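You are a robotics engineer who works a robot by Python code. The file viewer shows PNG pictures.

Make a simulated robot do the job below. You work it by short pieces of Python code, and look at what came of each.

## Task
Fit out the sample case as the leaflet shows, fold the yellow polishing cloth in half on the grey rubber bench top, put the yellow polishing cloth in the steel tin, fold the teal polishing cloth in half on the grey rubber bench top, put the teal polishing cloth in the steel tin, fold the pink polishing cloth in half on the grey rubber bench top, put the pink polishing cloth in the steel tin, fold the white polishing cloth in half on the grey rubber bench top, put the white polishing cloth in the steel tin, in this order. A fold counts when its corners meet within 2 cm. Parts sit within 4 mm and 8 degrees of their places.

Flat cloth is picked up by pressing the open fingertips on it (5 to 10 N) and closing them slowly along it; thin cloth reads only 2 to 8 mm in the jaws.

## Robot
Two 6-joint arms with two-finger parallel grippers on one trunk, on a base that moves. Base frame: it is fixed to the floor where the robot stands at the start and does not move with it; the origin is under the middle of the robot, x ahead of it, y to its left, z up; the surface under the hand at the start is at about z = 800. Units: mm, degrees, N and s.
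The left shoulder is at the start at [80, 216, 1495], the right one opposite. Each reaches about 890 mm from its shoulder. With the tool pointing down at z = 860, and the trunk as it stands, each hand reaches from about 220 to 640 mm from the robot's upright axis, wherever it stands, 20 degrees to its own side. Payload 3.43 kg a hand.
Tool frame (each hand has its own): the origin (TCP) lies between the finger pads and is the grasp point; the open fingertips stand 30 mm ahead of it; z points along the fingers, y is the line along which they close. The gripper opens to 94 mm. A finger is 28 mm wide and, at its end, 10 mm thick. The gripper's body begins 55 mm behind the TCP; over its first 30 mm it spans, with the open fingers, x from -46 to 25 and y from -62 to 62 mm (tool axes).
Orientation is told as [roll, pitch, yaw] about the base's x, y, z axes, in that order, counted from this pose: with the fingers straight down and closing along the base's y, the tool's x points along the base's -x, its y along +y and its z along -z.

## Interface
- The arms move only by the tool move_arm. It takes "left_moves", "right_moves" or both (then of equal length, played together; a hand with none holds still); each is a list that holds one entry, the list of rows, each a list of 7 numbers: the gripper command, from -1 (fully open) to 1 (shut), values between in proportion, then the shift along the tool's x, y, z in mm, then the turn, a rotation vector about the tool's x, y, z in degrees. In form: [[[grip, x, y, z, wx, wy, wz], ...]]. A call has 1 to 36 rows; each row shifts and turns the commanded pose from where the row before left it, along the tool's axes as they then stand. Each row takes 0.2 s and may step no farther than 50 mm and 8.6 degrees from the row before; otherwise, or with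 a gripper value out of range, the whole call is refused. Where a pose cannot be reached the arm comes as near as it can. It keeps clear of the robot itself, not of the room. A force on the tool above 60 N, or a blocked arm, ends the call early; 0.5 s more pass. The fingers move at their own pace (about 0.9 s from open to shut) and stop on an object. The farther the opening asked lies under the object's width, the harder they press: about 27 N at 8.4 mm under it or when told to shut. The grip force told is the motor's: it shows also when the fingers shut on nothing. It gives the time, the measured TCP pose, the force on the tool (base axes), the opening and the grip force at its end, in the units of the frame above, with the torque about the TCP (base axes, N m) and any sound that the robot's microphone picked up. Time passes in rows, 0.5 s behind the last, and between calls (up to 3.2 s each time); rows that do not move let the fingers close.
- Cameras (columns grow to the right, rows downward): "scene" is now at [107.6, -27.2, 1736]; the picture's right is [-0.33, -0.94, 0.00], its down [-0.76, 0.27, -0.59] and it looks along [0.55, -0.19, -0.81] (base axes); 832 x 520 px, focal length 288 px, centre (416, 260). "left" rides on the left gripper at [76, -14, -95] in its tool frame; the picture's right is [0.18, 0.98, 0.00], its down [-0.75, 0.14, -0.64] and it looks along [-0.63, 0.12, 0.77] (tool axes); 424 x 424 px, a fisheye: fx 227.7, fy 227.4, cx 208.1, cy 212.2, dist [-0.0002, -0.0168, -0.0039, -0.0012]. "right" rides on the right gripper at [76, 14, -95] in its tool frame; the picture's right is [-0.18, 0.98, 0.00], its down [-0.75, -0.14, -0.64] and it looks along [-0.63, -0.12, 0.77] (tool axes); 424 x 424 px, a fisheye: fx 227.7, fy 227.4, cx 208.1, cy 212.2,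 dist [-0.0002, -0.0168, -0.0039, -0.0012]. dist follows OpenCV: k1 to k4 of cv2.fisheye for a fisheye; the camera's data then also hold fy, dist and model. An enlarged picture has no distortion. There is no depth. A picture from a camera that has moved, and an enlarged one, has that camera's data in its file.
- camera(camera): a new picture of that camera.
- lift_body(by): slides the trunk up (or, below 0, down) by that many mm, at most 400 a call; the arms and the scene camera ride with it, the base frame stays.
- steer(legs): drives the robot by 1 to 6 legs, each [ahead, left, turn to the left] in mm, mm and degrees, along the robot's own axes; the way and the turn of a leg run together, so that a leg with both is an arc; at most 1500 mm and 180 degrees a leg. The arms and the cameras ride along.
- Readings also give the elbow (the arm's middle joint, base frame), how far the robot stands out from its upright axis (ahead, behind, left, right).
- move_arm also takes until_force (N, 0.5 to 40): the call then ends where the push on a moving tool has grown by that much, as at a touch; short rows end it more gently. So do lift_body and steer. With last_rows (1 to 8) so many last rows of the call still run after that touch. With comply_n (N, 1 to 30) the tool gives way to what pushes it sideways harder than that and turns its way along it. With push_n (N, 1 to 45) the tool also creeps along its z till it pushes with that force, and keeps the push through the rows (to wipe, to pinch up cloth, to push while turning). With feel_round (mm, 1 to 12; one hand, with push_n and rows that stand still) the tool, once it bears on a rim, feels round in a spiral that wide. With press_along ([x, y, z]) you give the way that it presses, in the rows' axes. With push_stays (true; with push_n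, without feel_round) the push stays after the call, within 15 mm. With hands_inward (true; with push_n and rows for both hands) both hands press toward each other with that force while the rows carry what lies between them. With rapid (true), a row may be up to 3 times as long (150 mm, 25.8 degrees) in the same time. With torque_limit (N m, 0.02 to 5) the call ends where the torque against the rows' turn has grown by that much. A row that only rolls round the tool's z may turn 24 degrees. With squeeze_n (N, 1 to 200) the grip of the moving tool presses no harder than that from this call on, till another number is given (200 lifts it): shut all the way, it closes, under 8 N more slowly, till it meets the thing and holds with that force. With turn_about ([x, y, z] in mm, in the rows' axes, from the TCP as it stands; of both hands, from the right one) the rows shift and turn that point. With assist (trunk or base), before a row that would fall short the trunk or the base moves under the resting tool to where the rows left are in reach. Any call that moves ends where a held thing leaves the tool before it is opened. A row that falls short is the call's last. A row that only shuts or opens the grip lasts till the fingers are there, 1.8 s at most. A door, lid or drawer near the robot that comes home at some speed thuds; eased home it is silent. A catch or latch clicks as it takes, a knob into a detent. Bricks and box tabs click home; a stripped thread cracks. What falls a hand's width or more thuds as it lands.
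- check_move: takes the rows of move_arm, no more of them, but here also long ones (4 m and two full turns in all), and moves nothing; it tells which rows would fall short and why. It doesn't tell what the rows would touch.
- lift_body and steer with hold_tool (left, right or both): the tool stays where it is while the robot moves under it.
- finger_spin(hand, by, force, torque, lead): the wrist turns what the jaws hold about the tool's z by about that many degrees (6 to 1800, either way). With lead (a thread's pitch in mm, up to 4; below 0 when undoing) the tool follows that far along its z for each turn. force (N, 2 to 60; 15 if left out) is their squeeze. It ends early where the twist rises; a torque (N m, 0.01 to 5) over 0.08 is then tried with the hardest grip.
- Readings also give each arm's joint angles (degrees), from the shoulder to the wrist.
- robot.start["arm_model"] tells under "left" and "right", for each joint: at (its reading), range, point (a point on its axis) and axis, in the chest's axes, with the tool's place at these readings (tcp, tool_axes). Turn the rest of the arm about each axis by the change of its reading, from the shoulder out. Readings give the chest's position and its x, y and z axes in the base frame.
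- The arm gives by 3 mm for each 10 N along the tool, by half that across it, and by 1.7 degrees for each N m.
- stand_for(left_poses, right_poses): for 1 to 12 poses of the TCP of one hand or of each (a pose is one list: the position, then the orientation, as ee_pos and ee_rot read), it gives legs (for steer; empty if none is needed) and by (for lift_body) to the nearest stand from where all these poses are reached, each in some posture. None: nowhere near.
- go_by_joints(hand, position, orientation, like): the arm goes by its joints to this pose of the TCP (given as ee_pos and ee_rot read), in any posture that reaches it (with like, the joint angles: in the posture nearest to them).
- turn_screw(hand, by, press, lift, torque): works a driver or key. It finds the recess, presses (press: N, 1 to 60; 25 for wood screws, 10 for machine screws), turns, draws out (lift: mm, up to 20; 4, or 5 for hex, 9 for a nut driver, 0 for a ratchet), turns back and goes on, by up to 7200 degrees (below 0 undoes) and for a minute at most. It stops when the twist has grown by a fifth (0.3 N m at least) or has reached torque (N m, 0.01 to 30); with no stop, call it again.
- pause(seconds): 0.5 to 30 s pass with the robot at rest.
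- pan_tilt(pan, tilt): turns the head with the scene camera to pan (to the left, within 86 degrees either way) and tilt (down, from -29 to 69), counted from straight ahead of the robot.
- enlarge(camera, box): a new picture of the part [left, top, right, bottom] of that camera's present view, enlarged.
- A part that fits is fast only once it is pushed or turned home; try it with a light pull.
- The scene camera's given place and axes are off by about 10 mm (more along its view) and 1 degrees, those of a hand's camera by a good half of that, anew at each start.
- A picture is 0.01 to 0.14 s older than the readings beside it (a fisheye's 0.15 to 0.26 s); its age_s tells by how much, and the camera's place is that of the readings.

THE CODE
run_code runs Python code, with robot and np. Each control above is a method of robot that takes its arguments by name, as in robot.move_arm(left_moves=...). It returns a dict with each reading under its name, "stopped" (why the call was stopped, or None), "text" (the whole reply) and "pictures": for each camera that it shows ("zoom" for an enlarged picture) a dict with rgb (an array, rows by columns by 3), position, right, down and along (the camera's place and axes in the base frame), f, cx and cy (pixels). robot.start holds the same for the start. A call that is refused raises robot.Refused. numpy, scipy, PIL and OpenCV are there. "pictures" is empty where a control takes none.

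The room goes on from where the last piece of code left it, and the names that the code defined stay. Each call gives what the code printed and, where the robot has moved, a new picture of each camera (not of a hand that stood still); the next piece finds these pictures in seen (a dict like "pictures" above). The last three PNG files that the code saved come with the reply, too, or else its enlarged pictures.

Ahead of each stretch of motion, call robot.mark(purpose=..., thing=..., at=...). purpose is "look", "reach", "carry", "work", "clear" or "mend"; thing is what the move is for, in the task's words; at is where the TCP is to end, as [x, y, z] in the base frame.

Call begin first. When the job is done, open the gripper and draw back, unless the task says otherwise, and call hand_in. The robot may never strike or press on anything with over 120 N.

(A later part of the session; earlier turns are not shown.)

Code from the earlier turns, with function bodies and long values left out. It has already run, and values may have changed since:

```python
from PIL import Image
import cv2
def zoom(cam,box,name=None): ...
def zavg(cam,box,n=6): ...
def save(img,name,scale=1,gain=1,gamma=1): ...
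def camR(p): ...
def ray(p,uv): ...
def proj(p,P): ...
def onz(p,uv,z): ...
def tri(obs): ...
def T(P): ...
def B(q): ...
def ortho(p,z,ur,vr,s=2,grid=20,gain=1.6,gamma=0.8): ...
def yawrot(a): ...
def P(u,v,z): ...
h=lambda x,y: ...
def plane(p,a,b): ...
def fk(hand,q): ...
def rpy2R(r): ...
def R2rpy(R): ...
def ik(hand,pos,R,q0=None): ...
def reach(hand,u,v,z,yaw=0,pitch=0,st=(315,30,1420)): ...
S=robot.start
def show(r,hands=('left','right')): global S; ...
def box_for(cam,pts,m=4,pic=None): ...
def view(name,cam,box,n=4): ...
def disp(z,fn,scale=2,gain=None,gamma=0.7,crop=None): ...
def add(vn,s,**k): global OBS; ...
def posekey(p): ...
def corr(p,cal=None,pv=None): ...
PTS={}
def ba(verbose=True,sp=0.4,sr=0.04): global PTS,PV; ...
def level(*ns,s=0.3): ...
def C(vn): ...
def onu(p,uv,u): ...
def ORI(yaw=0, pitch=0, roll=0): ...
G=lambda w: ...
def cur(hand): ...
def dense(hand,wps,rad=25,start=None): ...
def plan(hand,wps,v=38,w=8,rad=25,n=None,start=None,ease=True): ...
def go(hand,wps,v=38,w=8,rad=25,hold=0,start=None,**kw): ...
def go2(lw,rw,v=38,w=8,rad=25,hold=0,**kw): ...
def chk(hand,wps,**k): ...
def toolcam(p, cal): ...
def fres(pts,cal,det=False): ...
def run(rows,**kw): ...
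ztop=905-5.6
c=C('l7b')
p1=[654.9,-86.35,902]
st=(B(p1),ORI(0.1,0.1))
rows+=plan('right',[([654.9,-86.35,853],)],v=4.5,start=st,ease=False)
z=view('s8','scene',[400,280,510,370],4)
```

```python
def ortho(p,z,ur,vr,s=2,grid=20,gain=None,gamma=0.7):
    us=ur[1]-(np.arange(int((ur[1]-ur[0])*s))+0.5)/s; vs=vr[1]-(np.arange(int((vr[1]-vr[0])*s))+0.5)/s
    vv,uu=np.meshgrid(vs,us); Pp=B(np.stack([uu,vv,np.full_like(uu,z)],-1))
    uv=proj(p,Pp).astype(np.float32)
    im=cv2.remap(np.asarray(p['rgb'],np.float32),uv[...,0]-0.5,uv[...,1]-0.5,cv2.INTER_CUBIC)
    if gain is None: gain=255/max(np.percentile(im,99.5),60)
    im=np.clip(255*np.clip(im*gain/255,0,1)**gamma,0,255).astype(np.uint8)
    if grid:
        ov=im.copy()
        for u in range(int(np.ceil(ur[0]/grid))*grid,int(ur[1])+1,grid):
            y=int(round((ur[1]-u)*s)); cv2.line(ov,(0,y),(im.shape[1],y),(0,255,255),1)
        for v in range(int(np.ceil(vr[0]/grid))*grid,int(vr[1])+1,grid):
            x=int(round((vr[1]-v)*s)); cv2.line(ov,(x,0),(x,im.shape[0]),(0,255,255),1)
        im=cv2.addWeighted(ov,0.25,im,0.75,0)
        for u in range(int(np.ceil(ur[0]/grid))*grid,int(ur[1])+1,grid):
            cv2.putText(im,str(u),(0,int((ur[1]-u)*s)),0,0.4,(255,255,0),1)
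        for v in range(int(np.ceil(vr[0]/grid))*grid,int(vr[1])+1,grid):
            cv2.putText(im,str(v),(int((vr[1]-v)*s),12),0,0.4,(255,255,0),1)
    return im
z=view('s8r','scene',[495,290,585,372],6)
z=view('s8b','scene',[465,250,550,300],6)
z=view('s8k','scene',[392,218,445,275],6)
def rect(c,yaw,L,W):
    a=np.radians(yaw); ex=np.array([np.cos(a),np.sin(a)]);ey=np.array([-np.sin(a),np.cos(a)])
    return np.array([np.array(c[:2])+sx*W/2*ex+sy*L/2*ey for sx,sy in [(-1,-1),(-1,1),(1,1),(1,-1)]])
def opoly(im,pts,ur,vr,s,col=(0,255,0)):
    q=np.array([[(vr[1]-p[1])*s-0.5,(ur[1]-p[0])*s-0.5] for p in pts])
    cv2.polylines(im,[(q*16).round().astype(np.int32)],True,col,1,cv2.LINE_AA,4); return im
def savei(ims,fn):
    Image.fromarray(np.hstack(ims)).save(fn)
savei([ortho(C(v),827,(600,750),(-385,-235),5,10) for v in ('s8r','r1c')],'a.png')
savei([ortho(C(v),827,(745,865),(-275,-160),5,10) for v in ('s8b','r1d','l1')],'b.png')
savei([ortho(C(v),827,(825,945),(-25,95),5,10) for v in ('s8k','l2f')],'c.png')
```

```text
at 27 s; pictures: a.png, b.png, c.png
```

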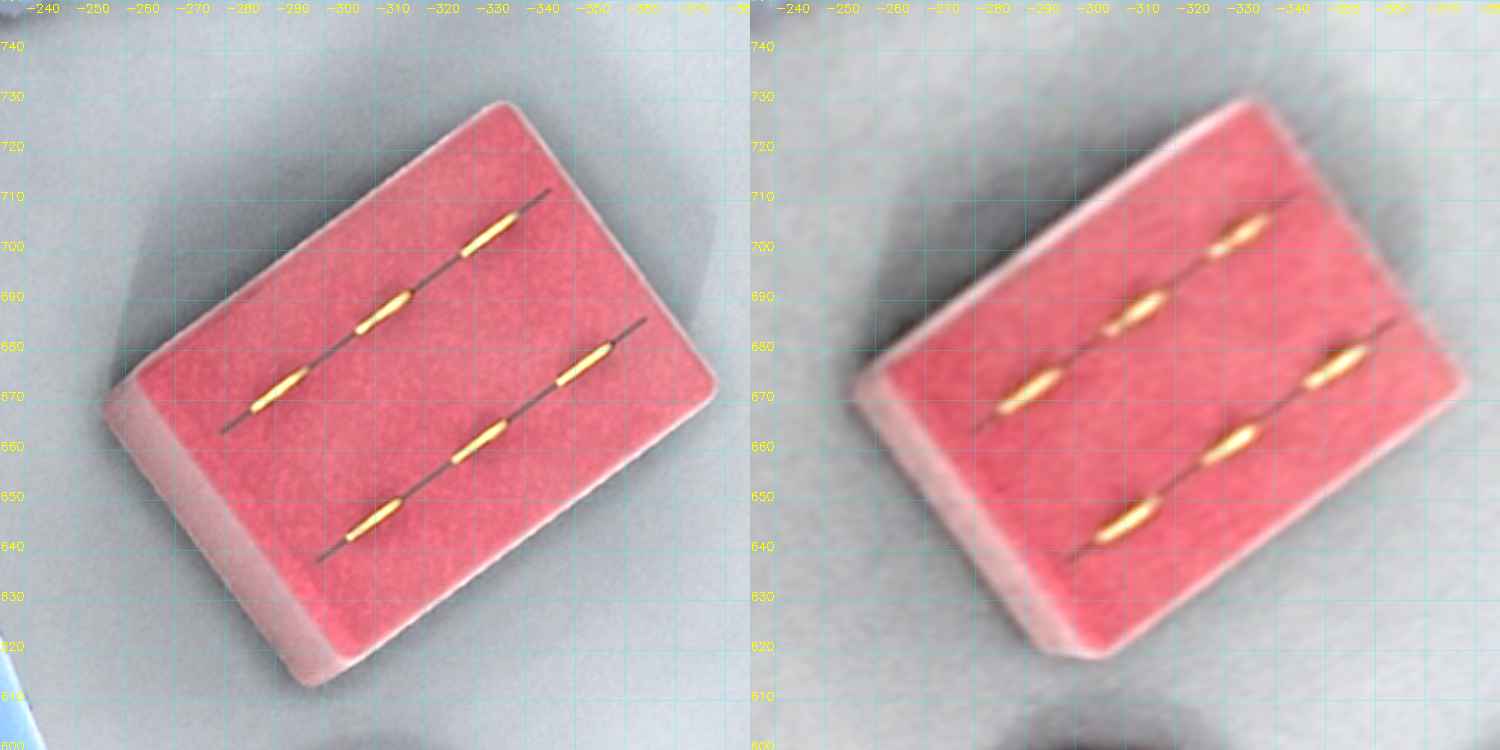

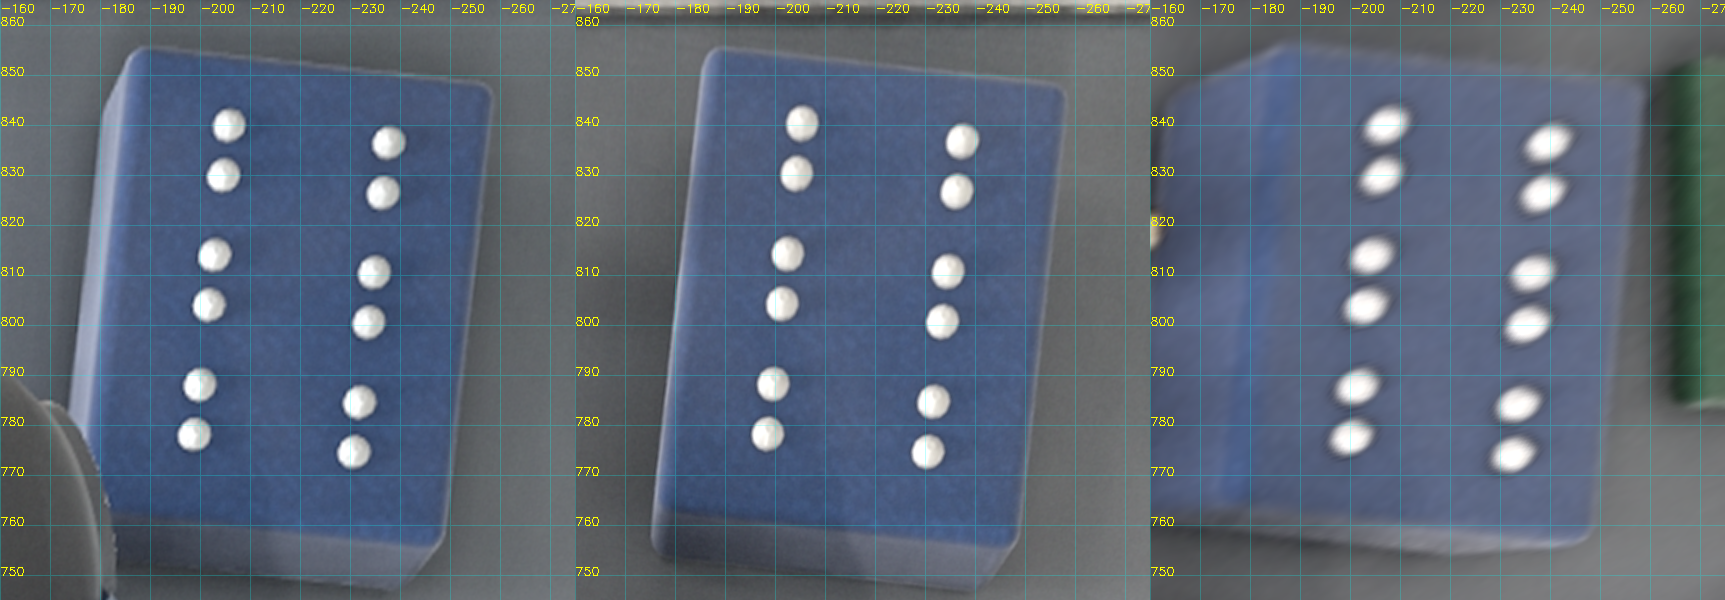

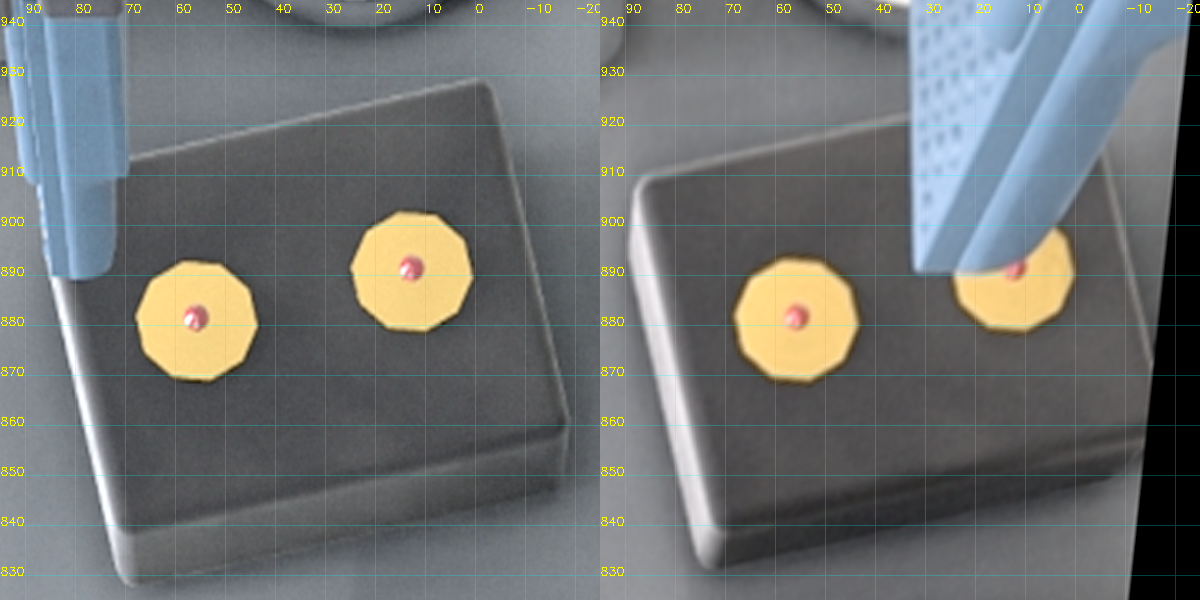

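```python
robot.mark(purpose='clear',thing='short divider',at=P(656,-86,895))
r=run({'right':[[G(22),0,0,0,0,0,0]]})
robot.mark(purpose='reach',thing='red pad',at=P(674.8,-321.65,849))
rows=plan('right',[([655.8,-85.9,908],),([674.8,-321.65,900],ORI(-53.5),G(90)),([674.8,-321.65,849.5],)],v=38,rad=20)
r=run({'right':rows})
z=view('r9','right',[90,20,330,230],4); disp(z,'a.png',2)
z=view('s9','scene',[400,280,510,370],6); disp(z,'b.png',2)
```

```text
t 28.3 stopped None
right T [654.78 -87.11 856.5 ] rot [0.1 0.2 0.1] F [-0.66 -2.58  0.7 ] tq [0.23, -0.02, 0.06] w 21.9 gf 0.1 q [-18.8, -9.1, 0.0, 93.1, 0.1, -84.1, 19.6]
chest [ 298.17   28.39 1495.3 ] base [291.3, -75.6, -18.8]
left_mean force [-0.69, 0.44, 0.65]
right_mean force [-1.09, -1.8, 0.88]
right joints allow a turn about the tool's z of [150.0, -190.0]
t 31.0 stopped None
right T [ 674.27 -321.05  851.  ] rot [  0.   -0.3 -53.4] F [ 1.47 -1.7  -0.2 ] tq [0.06, 0.05, 0.3] w 89.9 gf 0.1 q [25.7, -4.1, 0.0, 87.2, -0.2, -82.8, 28.7]
chest [ 298.2    28.61 1495.3 ] base [291.3, -75.5, -18.8]
right joints allow a turn about the tool's z of [140.0, -200.0]
at 31 s; pictures: scene, right, a.png, b.png
```

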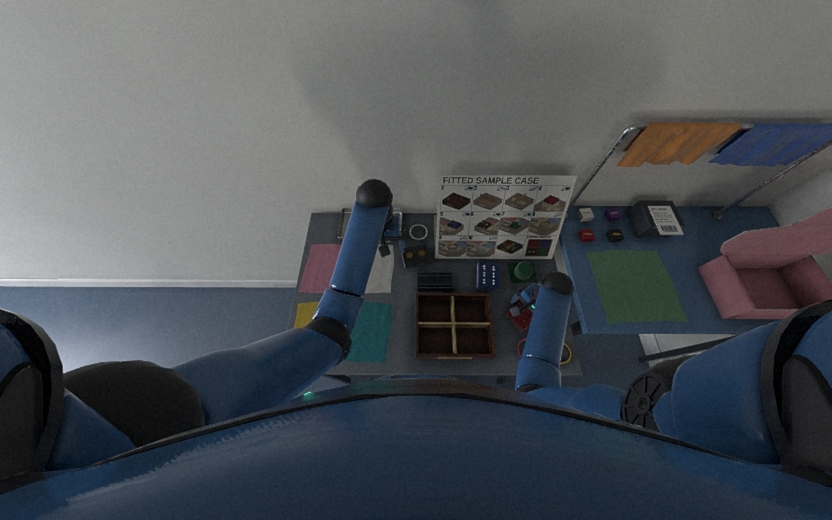

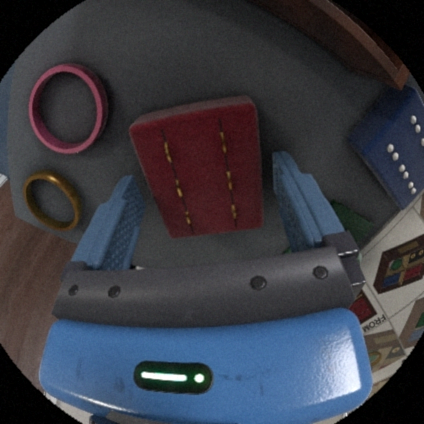

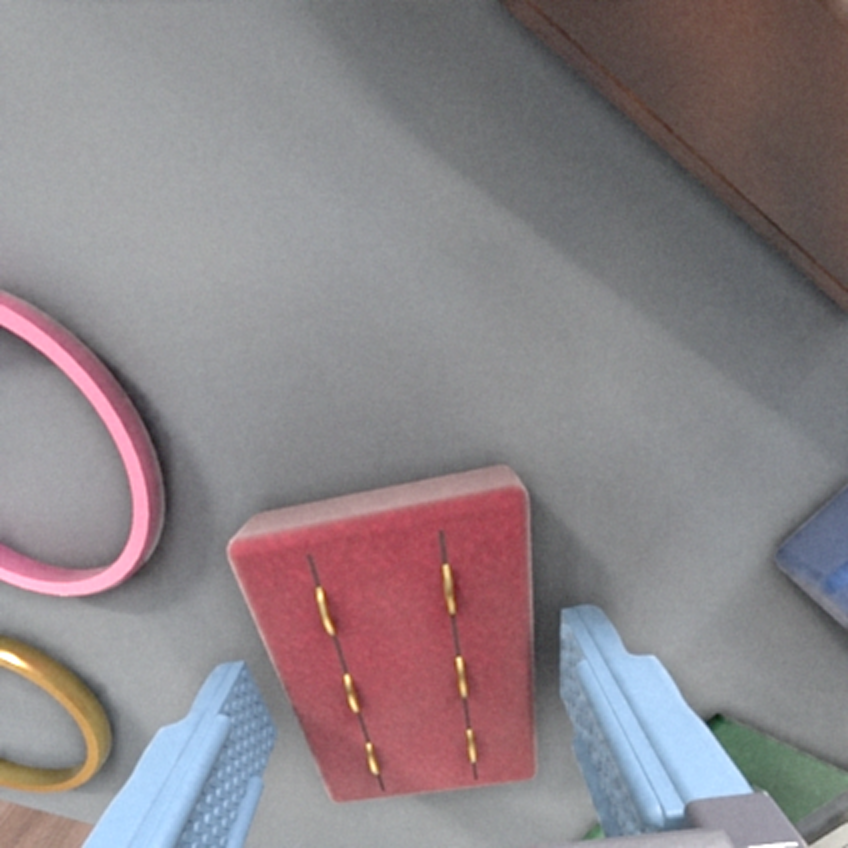

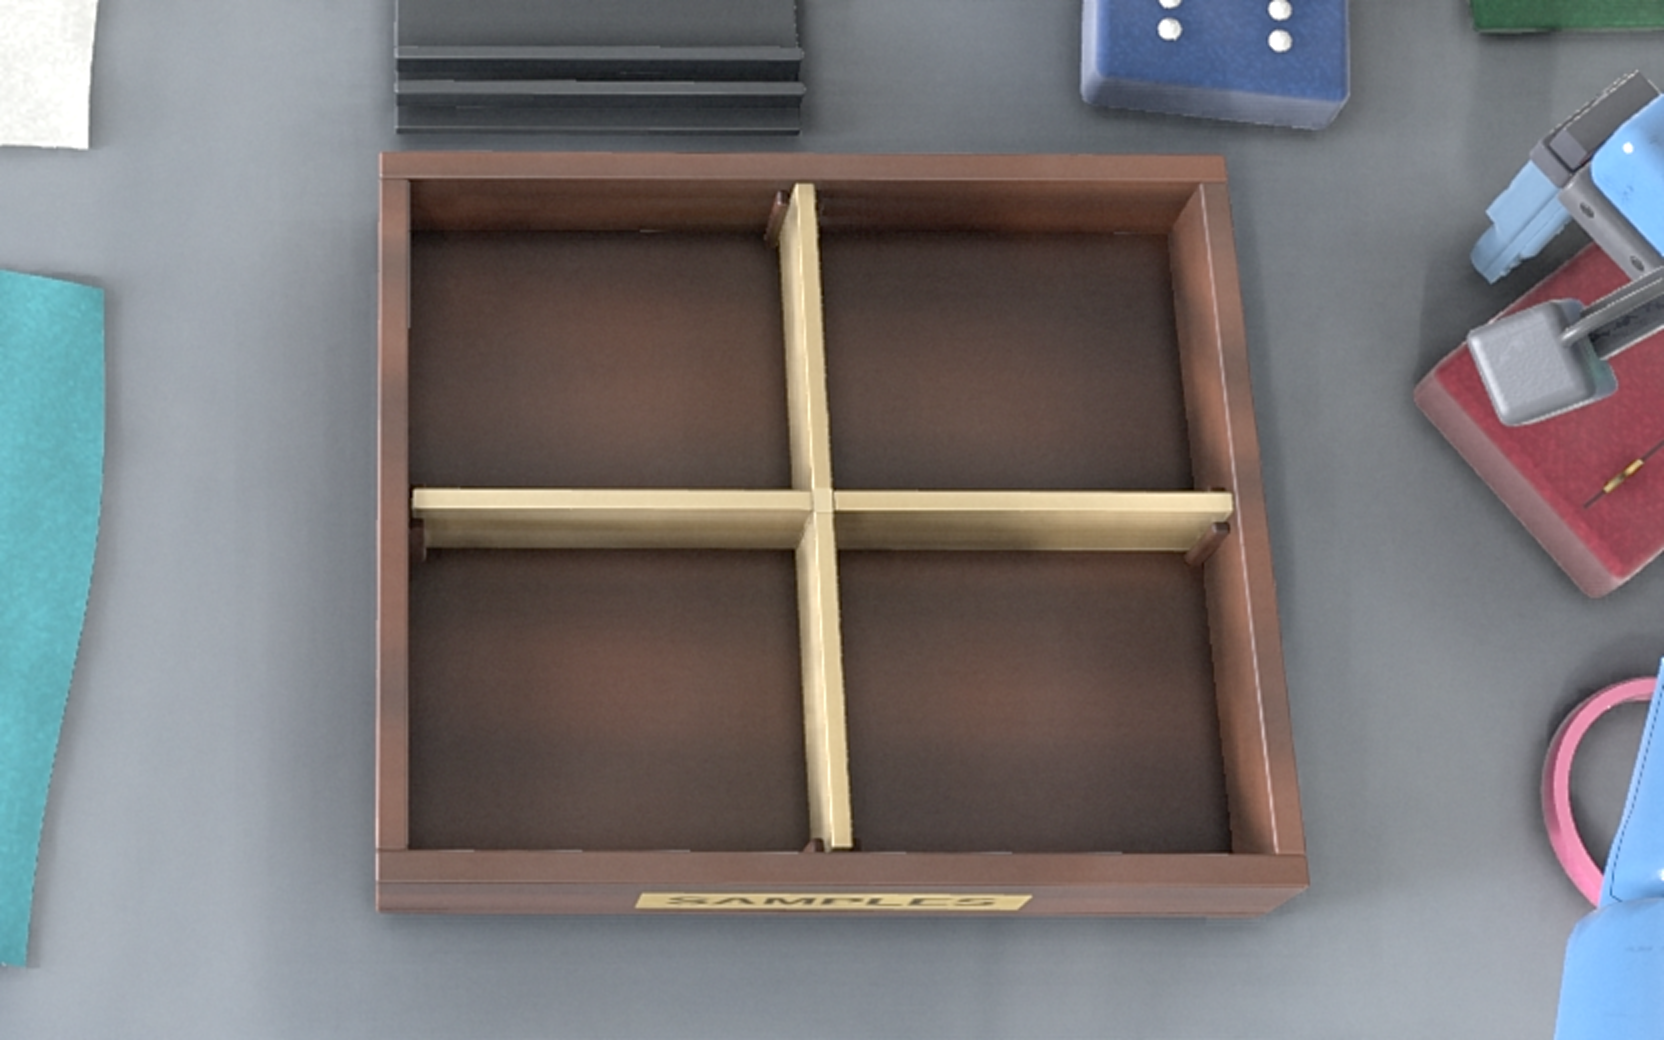

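```python
c=C('s8r')
sp={'a':(663.2,-279),'b':(712.2,-345.2),'c':(637.4,-298.2),'d':(686.4,-364.2)}
rp={'a':(441,532),'b':(476,778),'c':(310,556),'d':(382,790)}
for k in sp:
    uv=proj(c,B([*sp[k],827])); X,e=tri([(c,uv),(C('r9'),np.array(rp[k])/2)]); print(k,T(X),e[0],T(onz(C('r9'),np.array(rp[k])/2,827)))
print([T(onz(C('s9'),np.array(q)/2,852.4)) for q in [(410,180),(1203,183),(408,849),(1277,854)]])
```

```text
a [ 663.49 -278.81  826.71] 0.3556318915486752 [ 663.66 -278.45  827.  ]
b [ 713.27 -345.93  824.83] 0.3725300036748125 [ 712.36 -344.03  827.  ]
c [ 637.71 -298.44  825.55] 0.27883088829127045 [ 637.75 -297.54  827.  ]
d [ 686.47 -364.5   826.32] 0.14054292892317707 [ 686.08 -363.81  827.  ]
[array([720.36,  23.9 , 852.4 ]), array([ 721.16, -196.79,  852.4 ]), array([541.12,  24.  , 852.4 ]), array([ 541.4 , -196.56,  852.4 ])]
at 31 s; pictures: none, as the robot has not moved
```

```python
rows=plan('right',[([674.8,-321.2,848],ORI(-53.5),G(86))],ease=False)+[[1,0,0,0,0,0,0]]
r=run({'right':rows},squeeze_n=14)
assert 65<r['right_gripper_width']<78
robot.mark(purpose='carry',thing='red pad',at=P(677,-29.8,883.5))
r=go('right',[([674.8,-321.2,922],),([677,-29.8,922],ORI(-89.85)),([677,-29.8,884],)],v=34,rad=18)
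z=view('r10','right',[90,20,330,230],6)
z=view('s10','scene',[400,280,510,370],6); disp(z,'b.png',1.5)
zt=S['right_ee_pos'][2]-22
savei([ortho(C('r10'),zt,(620,735),(-95,35),5,10),ortho(C('r10'),852.4,(620,735),(-95,35),5,10)],'a.png')
```

```text
t 32.5 stopped None
right T [ 675.33 -321.62  848.1 ] rot [  0.3   0.1 -53.7] F [-0.76 -2.3   0.9 ] tq [0.16, -0.26, -0.07] w 73.4 gf 12.9 q [26.0, -3.7, 0.0, 86.2, 0.3, -82.5, 28.7]
chest [ 298.16   28.71 1495.3 ] base [291.3, -75.5, -18.8]
right joints allow a turn about the tool's z of [140.0, -200.0]
t 35.6 stopped None
right T [676.54 -29.06 883.2 ] rot [ -0.2  -0.3 -89.9] F [ 1.82 -1.79  2.5 ] tq [0.2, -0.01, 0.16] w 73.3 gf 13.5 q [-27.1, -2.9, 0.0, 91.7, -0.2, -89.2, 118.0]
chest [ 297.7    28.22 1495.3 ] base [291.3, -75.6, -18.8]
right joints allow a turn about the tool's z of [50.0, -290.0]
at 36 s; pictures: scene, right, b.png, a.png
```

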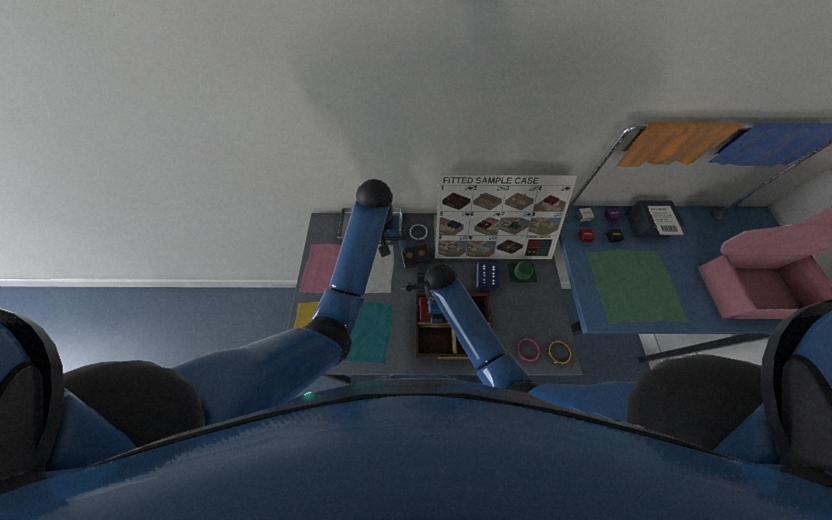

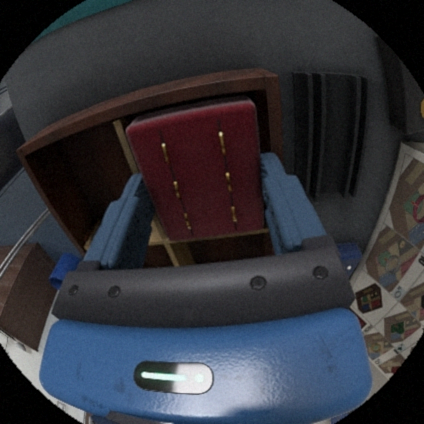

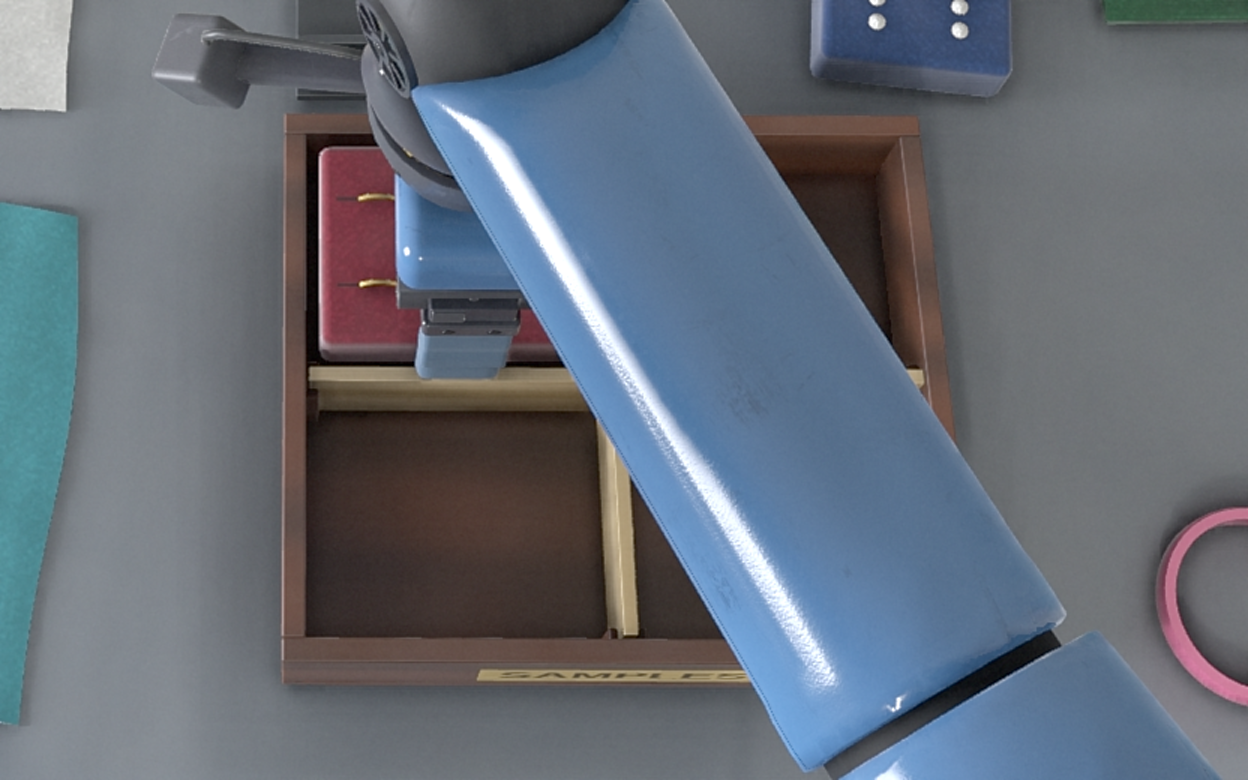

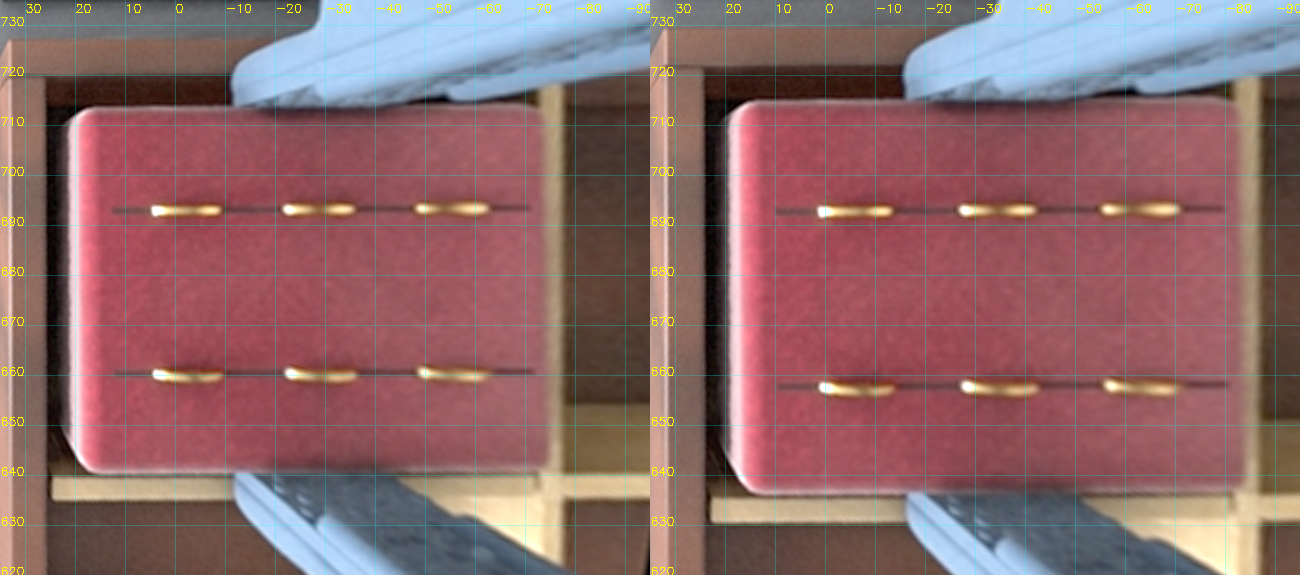

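```python
robot.mark(purpose='clear',thing='red pad',at=P(677,-29.8,883.5))
r=run({'right':[[G(84),0,0,0,0,0,0]]})
z=view('r11','right',[90,20,330,230],6)
savei([ortho(C('r11'),833.3,(620,735),(-95,35),5,10)],'a.png')
```

```text
t 36.1 stopped None
right T [676.22 -29.07 883.1 ] rot [ -0.1  -0.3 -89.9] F [ 0.63 -1.15  2.7 ] tq [0.14, 0.22, 0.25] w 84.2 gf 0.1 q [-27.2, -3.0, 0.0, 91.8, -0.2, -89.1, 118.0]
chest [ 297.82   28.48 1495.3 ] base [291.3, -75.5, -18.8]
left_mean force [-0.43, 1.28, 0.37]
right_mean force [-0.14, -1.98, 3.01]
right joints allow a turn about the tool's z of [50.0, -290.0]
at 36 s; pictures: scene, right, a.png
```

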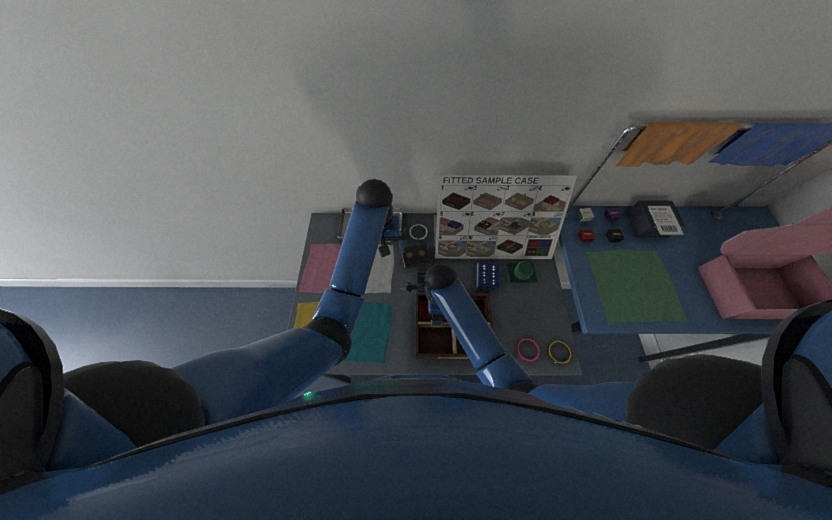

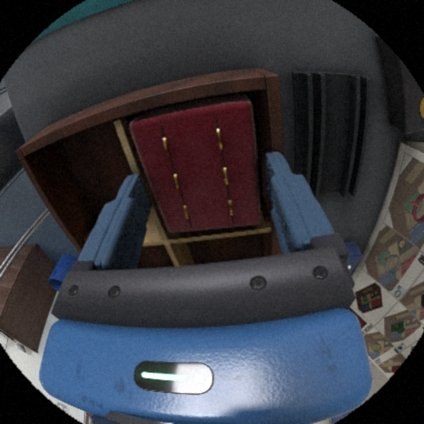

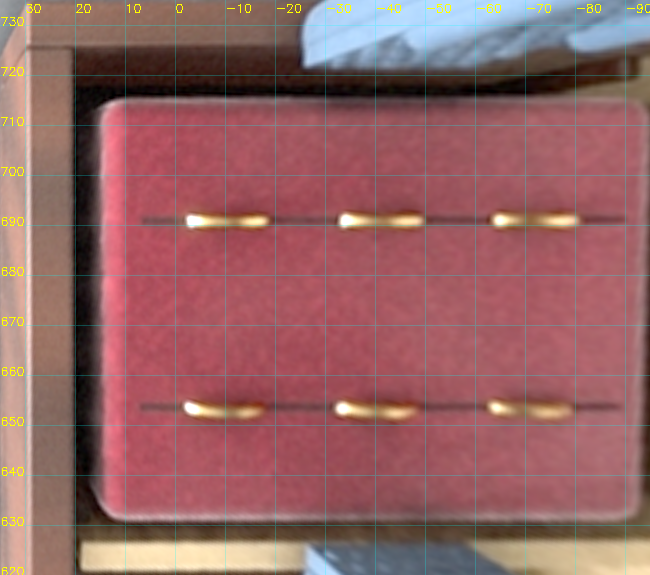

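```python
z=view('r11','right',[90,20,330,230],6)
z=view('s11','scene',[405,285,470,335],6)
savei([ortho(C('r11'),833.3,(620,735),(-95,35),5,10),ortho(C('s11'),833.3,(620,735),(-95,35),5,10)],'a.png')
```

```text
at 36 s; pictures: a.png
```

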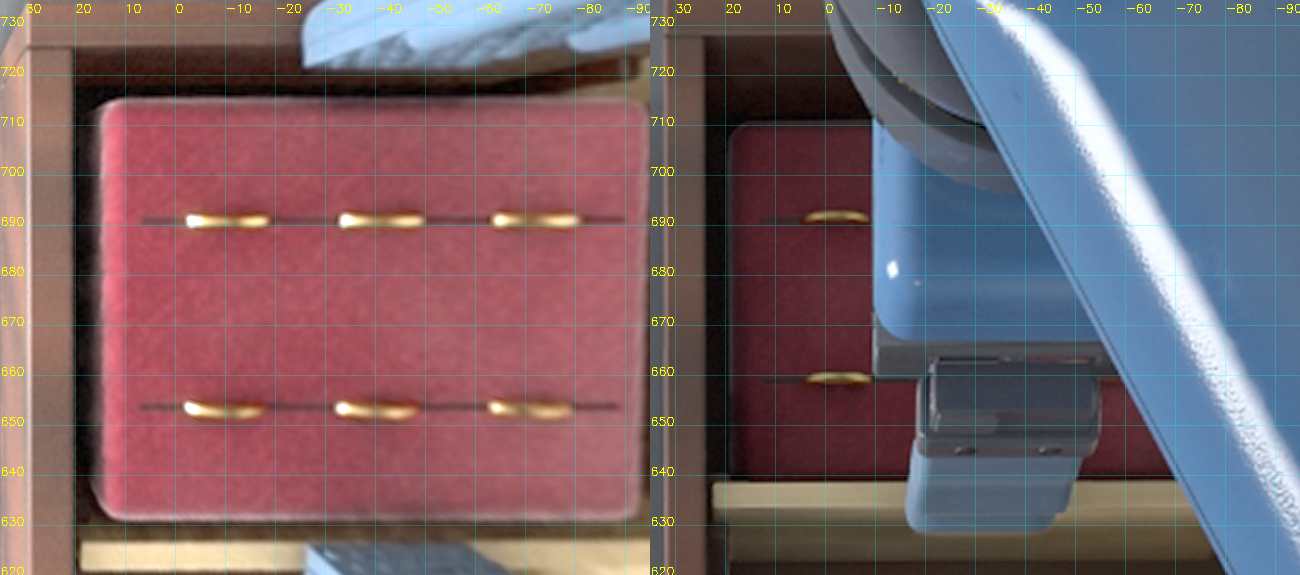

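```python
pp={n:T(PTS[n]) for n in ('pL1','pL6','pR1','pR6')}
cb=np.mean(list(pp.values()),0); d=pp['pL6']+pp['pR6']-pp['pL1']-pp['pR1']; yb=np.degrees(np.arctan2(d[1],d[0])); print(cb,yb)
robot.mark(purpose='reach',thing='blue pad',at=P(cb[0],cb[1],848))
r=go('right',[([676.2,-29.1,910],),([cb[0],cb[1],900],ORI(yb),G(90)),([cb[0],cb[1],848],)],v=38,rad=20)
z=view('r12','right',[60,20,330,250],4)
z=view('s12','scene',[400,280,510,370],6)
savei([ortho(C('r12'),829.3,(745,865),(-275,-160),5,10),ortho(C('s12'),833.3,(615,735),(-95,35),5,10)],'a.png')
```

```text
[ 806.24 -217.65  829.02] -6.456580859789373
t 39.5 stopped None
right T [ 807.63 -217.6   846.7 ] rot [ 0.3  0.2 -6.4] F [ 0.85 -0.86 -0.2 ] tq [-0.11, 0.23, 0.05] w 90.3 gf 0.0 q [5.4, 14.2, 0.0, 64.0, 0.3, -78.4, 1.9]
chest [ 298.2    28.61 1495.3 ] base [291.3, -75.5, -18.8]
right joints allow a turn about the tool's z of [170.0, -170.0]
at 39 s; pictures: scene, right, a.png
```

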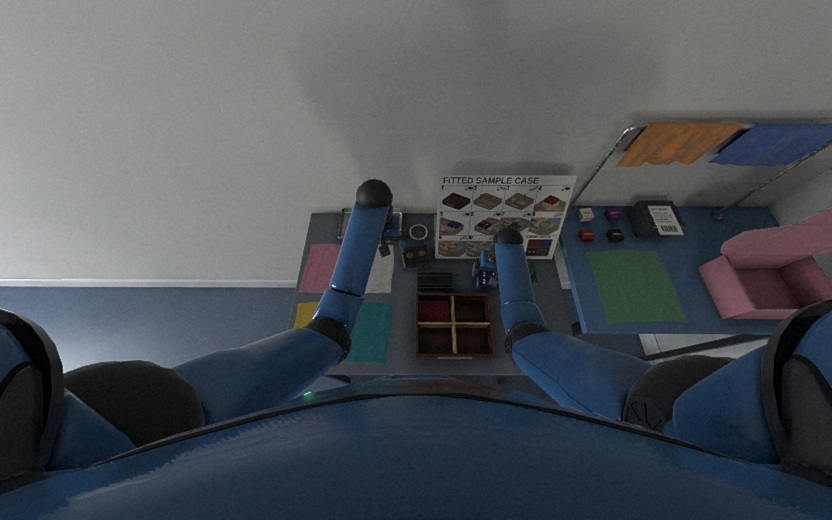

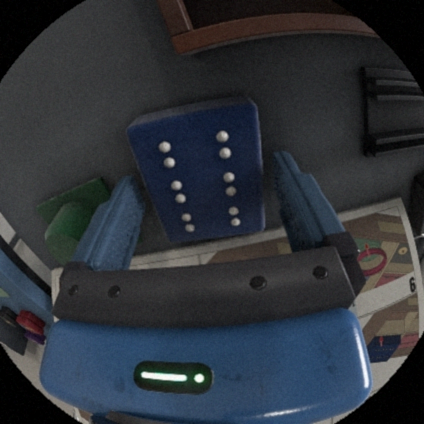

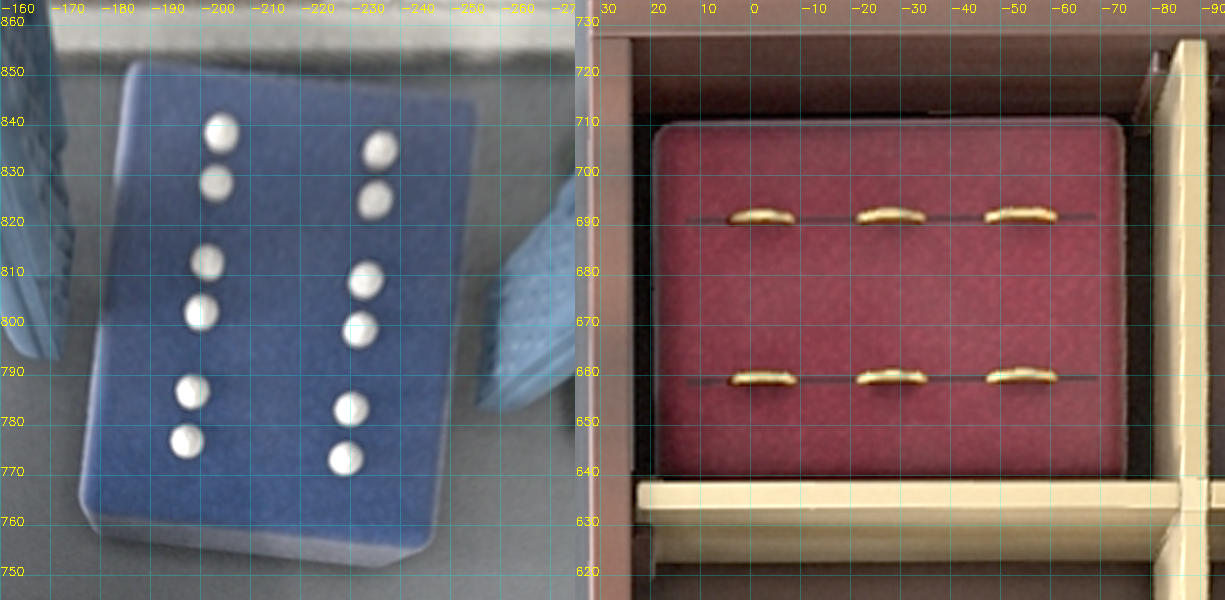

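```python
rows=plan('right',[([806.0,-217.0,848],ORI(yb),G(86))],ease=False)+[[1,0,0,0,0,0,0]]
r=run({'right':rows},squeeze_n=10)
assert 65<r['right_gripper_width']<78
robot.mark(purpose='carry',thing='blue pad',at=P(677.8,-143,884))
r=go('right',[([806,-217,922],),([677.8,-143,922],ORI(-89.85)),([677.8,-143,884.5],)],v=34,rad=18)
z=view('r13','right',[90,20,330,230],6)
zt=S['right_ee_pos'][2]-22+3
savei([ortho(C('r13'),zt,(620,735),(-205,-75),5,10),ortho(C('r13'),852.4,(620,735),(-205,-75),5,10)],'a.png')
```

```text
t 41.5 stopped None
right T [ 805.24 -216.87  847.7 ] rot [-0.2 -0.2 -6.4] F [-0.12 -1.43 -0.6 ] tq [0.12, -0.1, -0.08] w 73.5 gf 8.3 q [5.1, 13.4, 0.0, 65.3, -0.2, -78.6, 2.3]
chest [ 298.1    28.58 1495.3 ] base [291.3, -75.5, -18.8]
right joints allow a turn about the tool's z of [170.0, -170.0]
t 44.9 stopped None
right T [ 678.4  -142.36  884.7 ] rot [ -0.3   0.1 -89.9] F [ 0.02 -1.8   0.8 ] tq [0.1, -0.12, 0.18] w 73.5 gf 8.6 q [-7.3, -8.4, 0.0, 97.6, 0.1, -89.4, 98.2]
chest [ 298.68   28.47 1495.3 ] base [291.3, -75.5, -18.8]
right joints allow a turn about the tool's z of [70.0, -270.0]
at 45 s; pictures: scene, right, a.png
```

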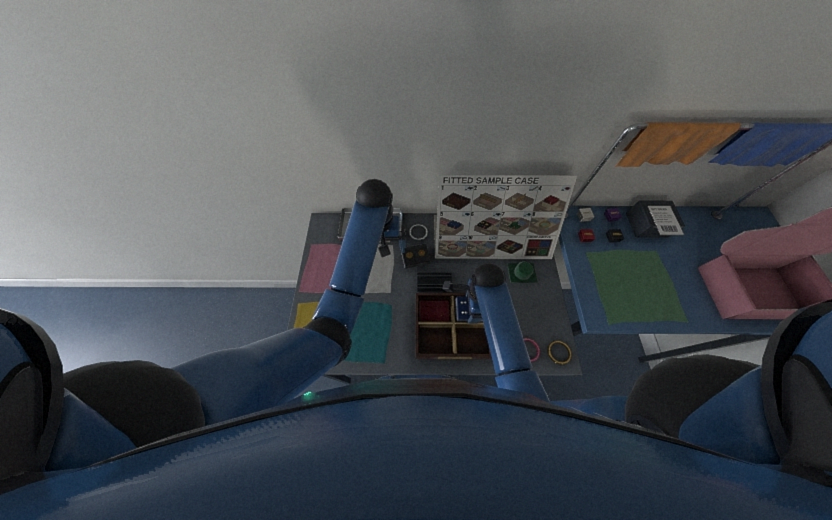

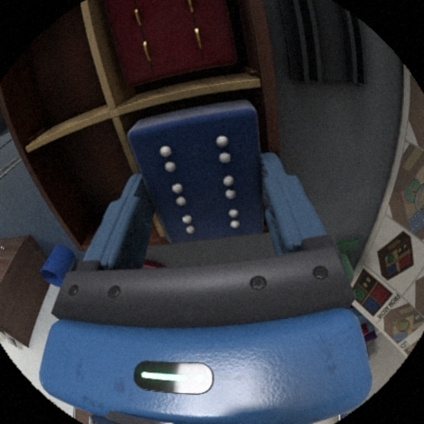

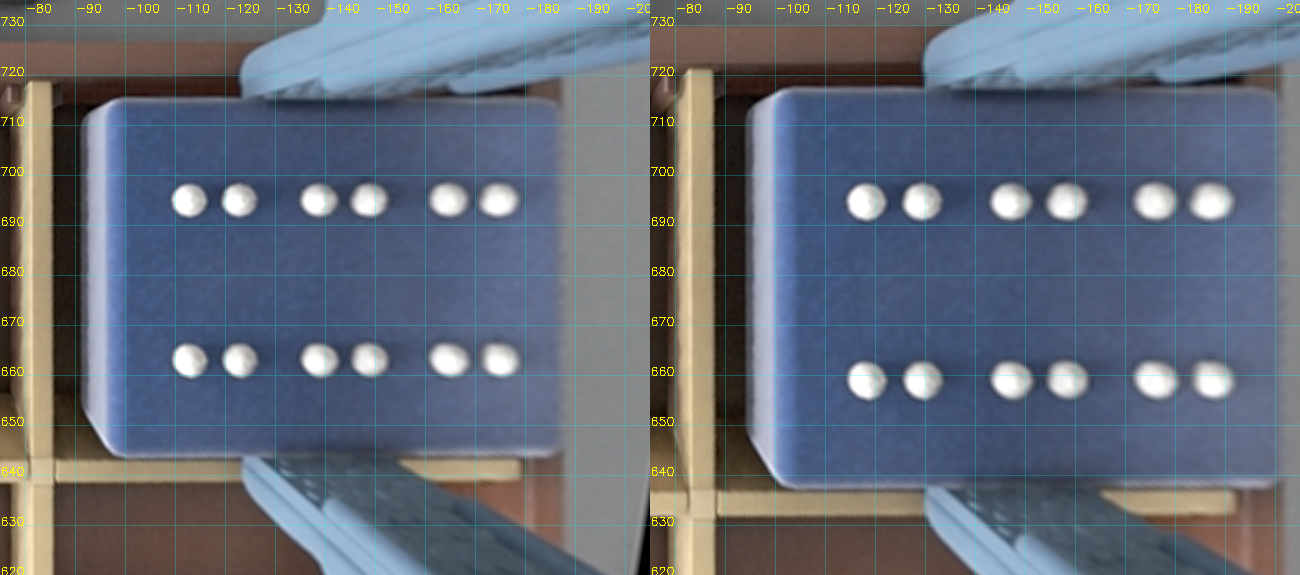

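```python
robot.mark(purpose='clear',thing='blue pad',at=P(678,-142.4,884.5))
r=run({'right':[[G(84),0,0,0,0,0,0]]})
z=view('s14','scene',[500,252,548,290],6)
savei([ortho(C('s14'),807,(760,870),(-385,-255),5,10),ortho(C('s14'),845,(760,870),(-385,-255),5,10),ortho(C('r12'),845,(760,870),(-385,-255),5,10)],'a.png')
z=view('r14','right',[90,20,330,230],2)
savei([ortho(C('r1c'),812,(495,595),(-450,-255),4,10),ortho(C('s8r'),812,(495,595),(-450,-255),4,10)],'b.png')
z=view('s14l','scene',[400,165,590,270],4); disp(z,'c.png',1.5)
```

```text
t 45.7 stopped None
right T [ 678.62 -143.24  884.6 ] rot [ -0.2   0.1 -89.9] F [-0.03 -1.08  1.  ] tq [-0.06, -0.13, 0.05] w 84.5 gf 0.1 q [-7.1, -8.4, 0.0, 97.6, 0.1, -89.4, 97.9]
chest [ 298.29   28.65 1495.3 ] base [291.3, -75.5, -18.8]
left_mean force [-0.43, 1.24, 0.3]
right_mean force [-0.46, -1.26, 0.85]
right joints allow a turn about the tool's z of [70.0, -270.0]
at 46 s; pictures: scene, right, a.png, b.png, c.png
```

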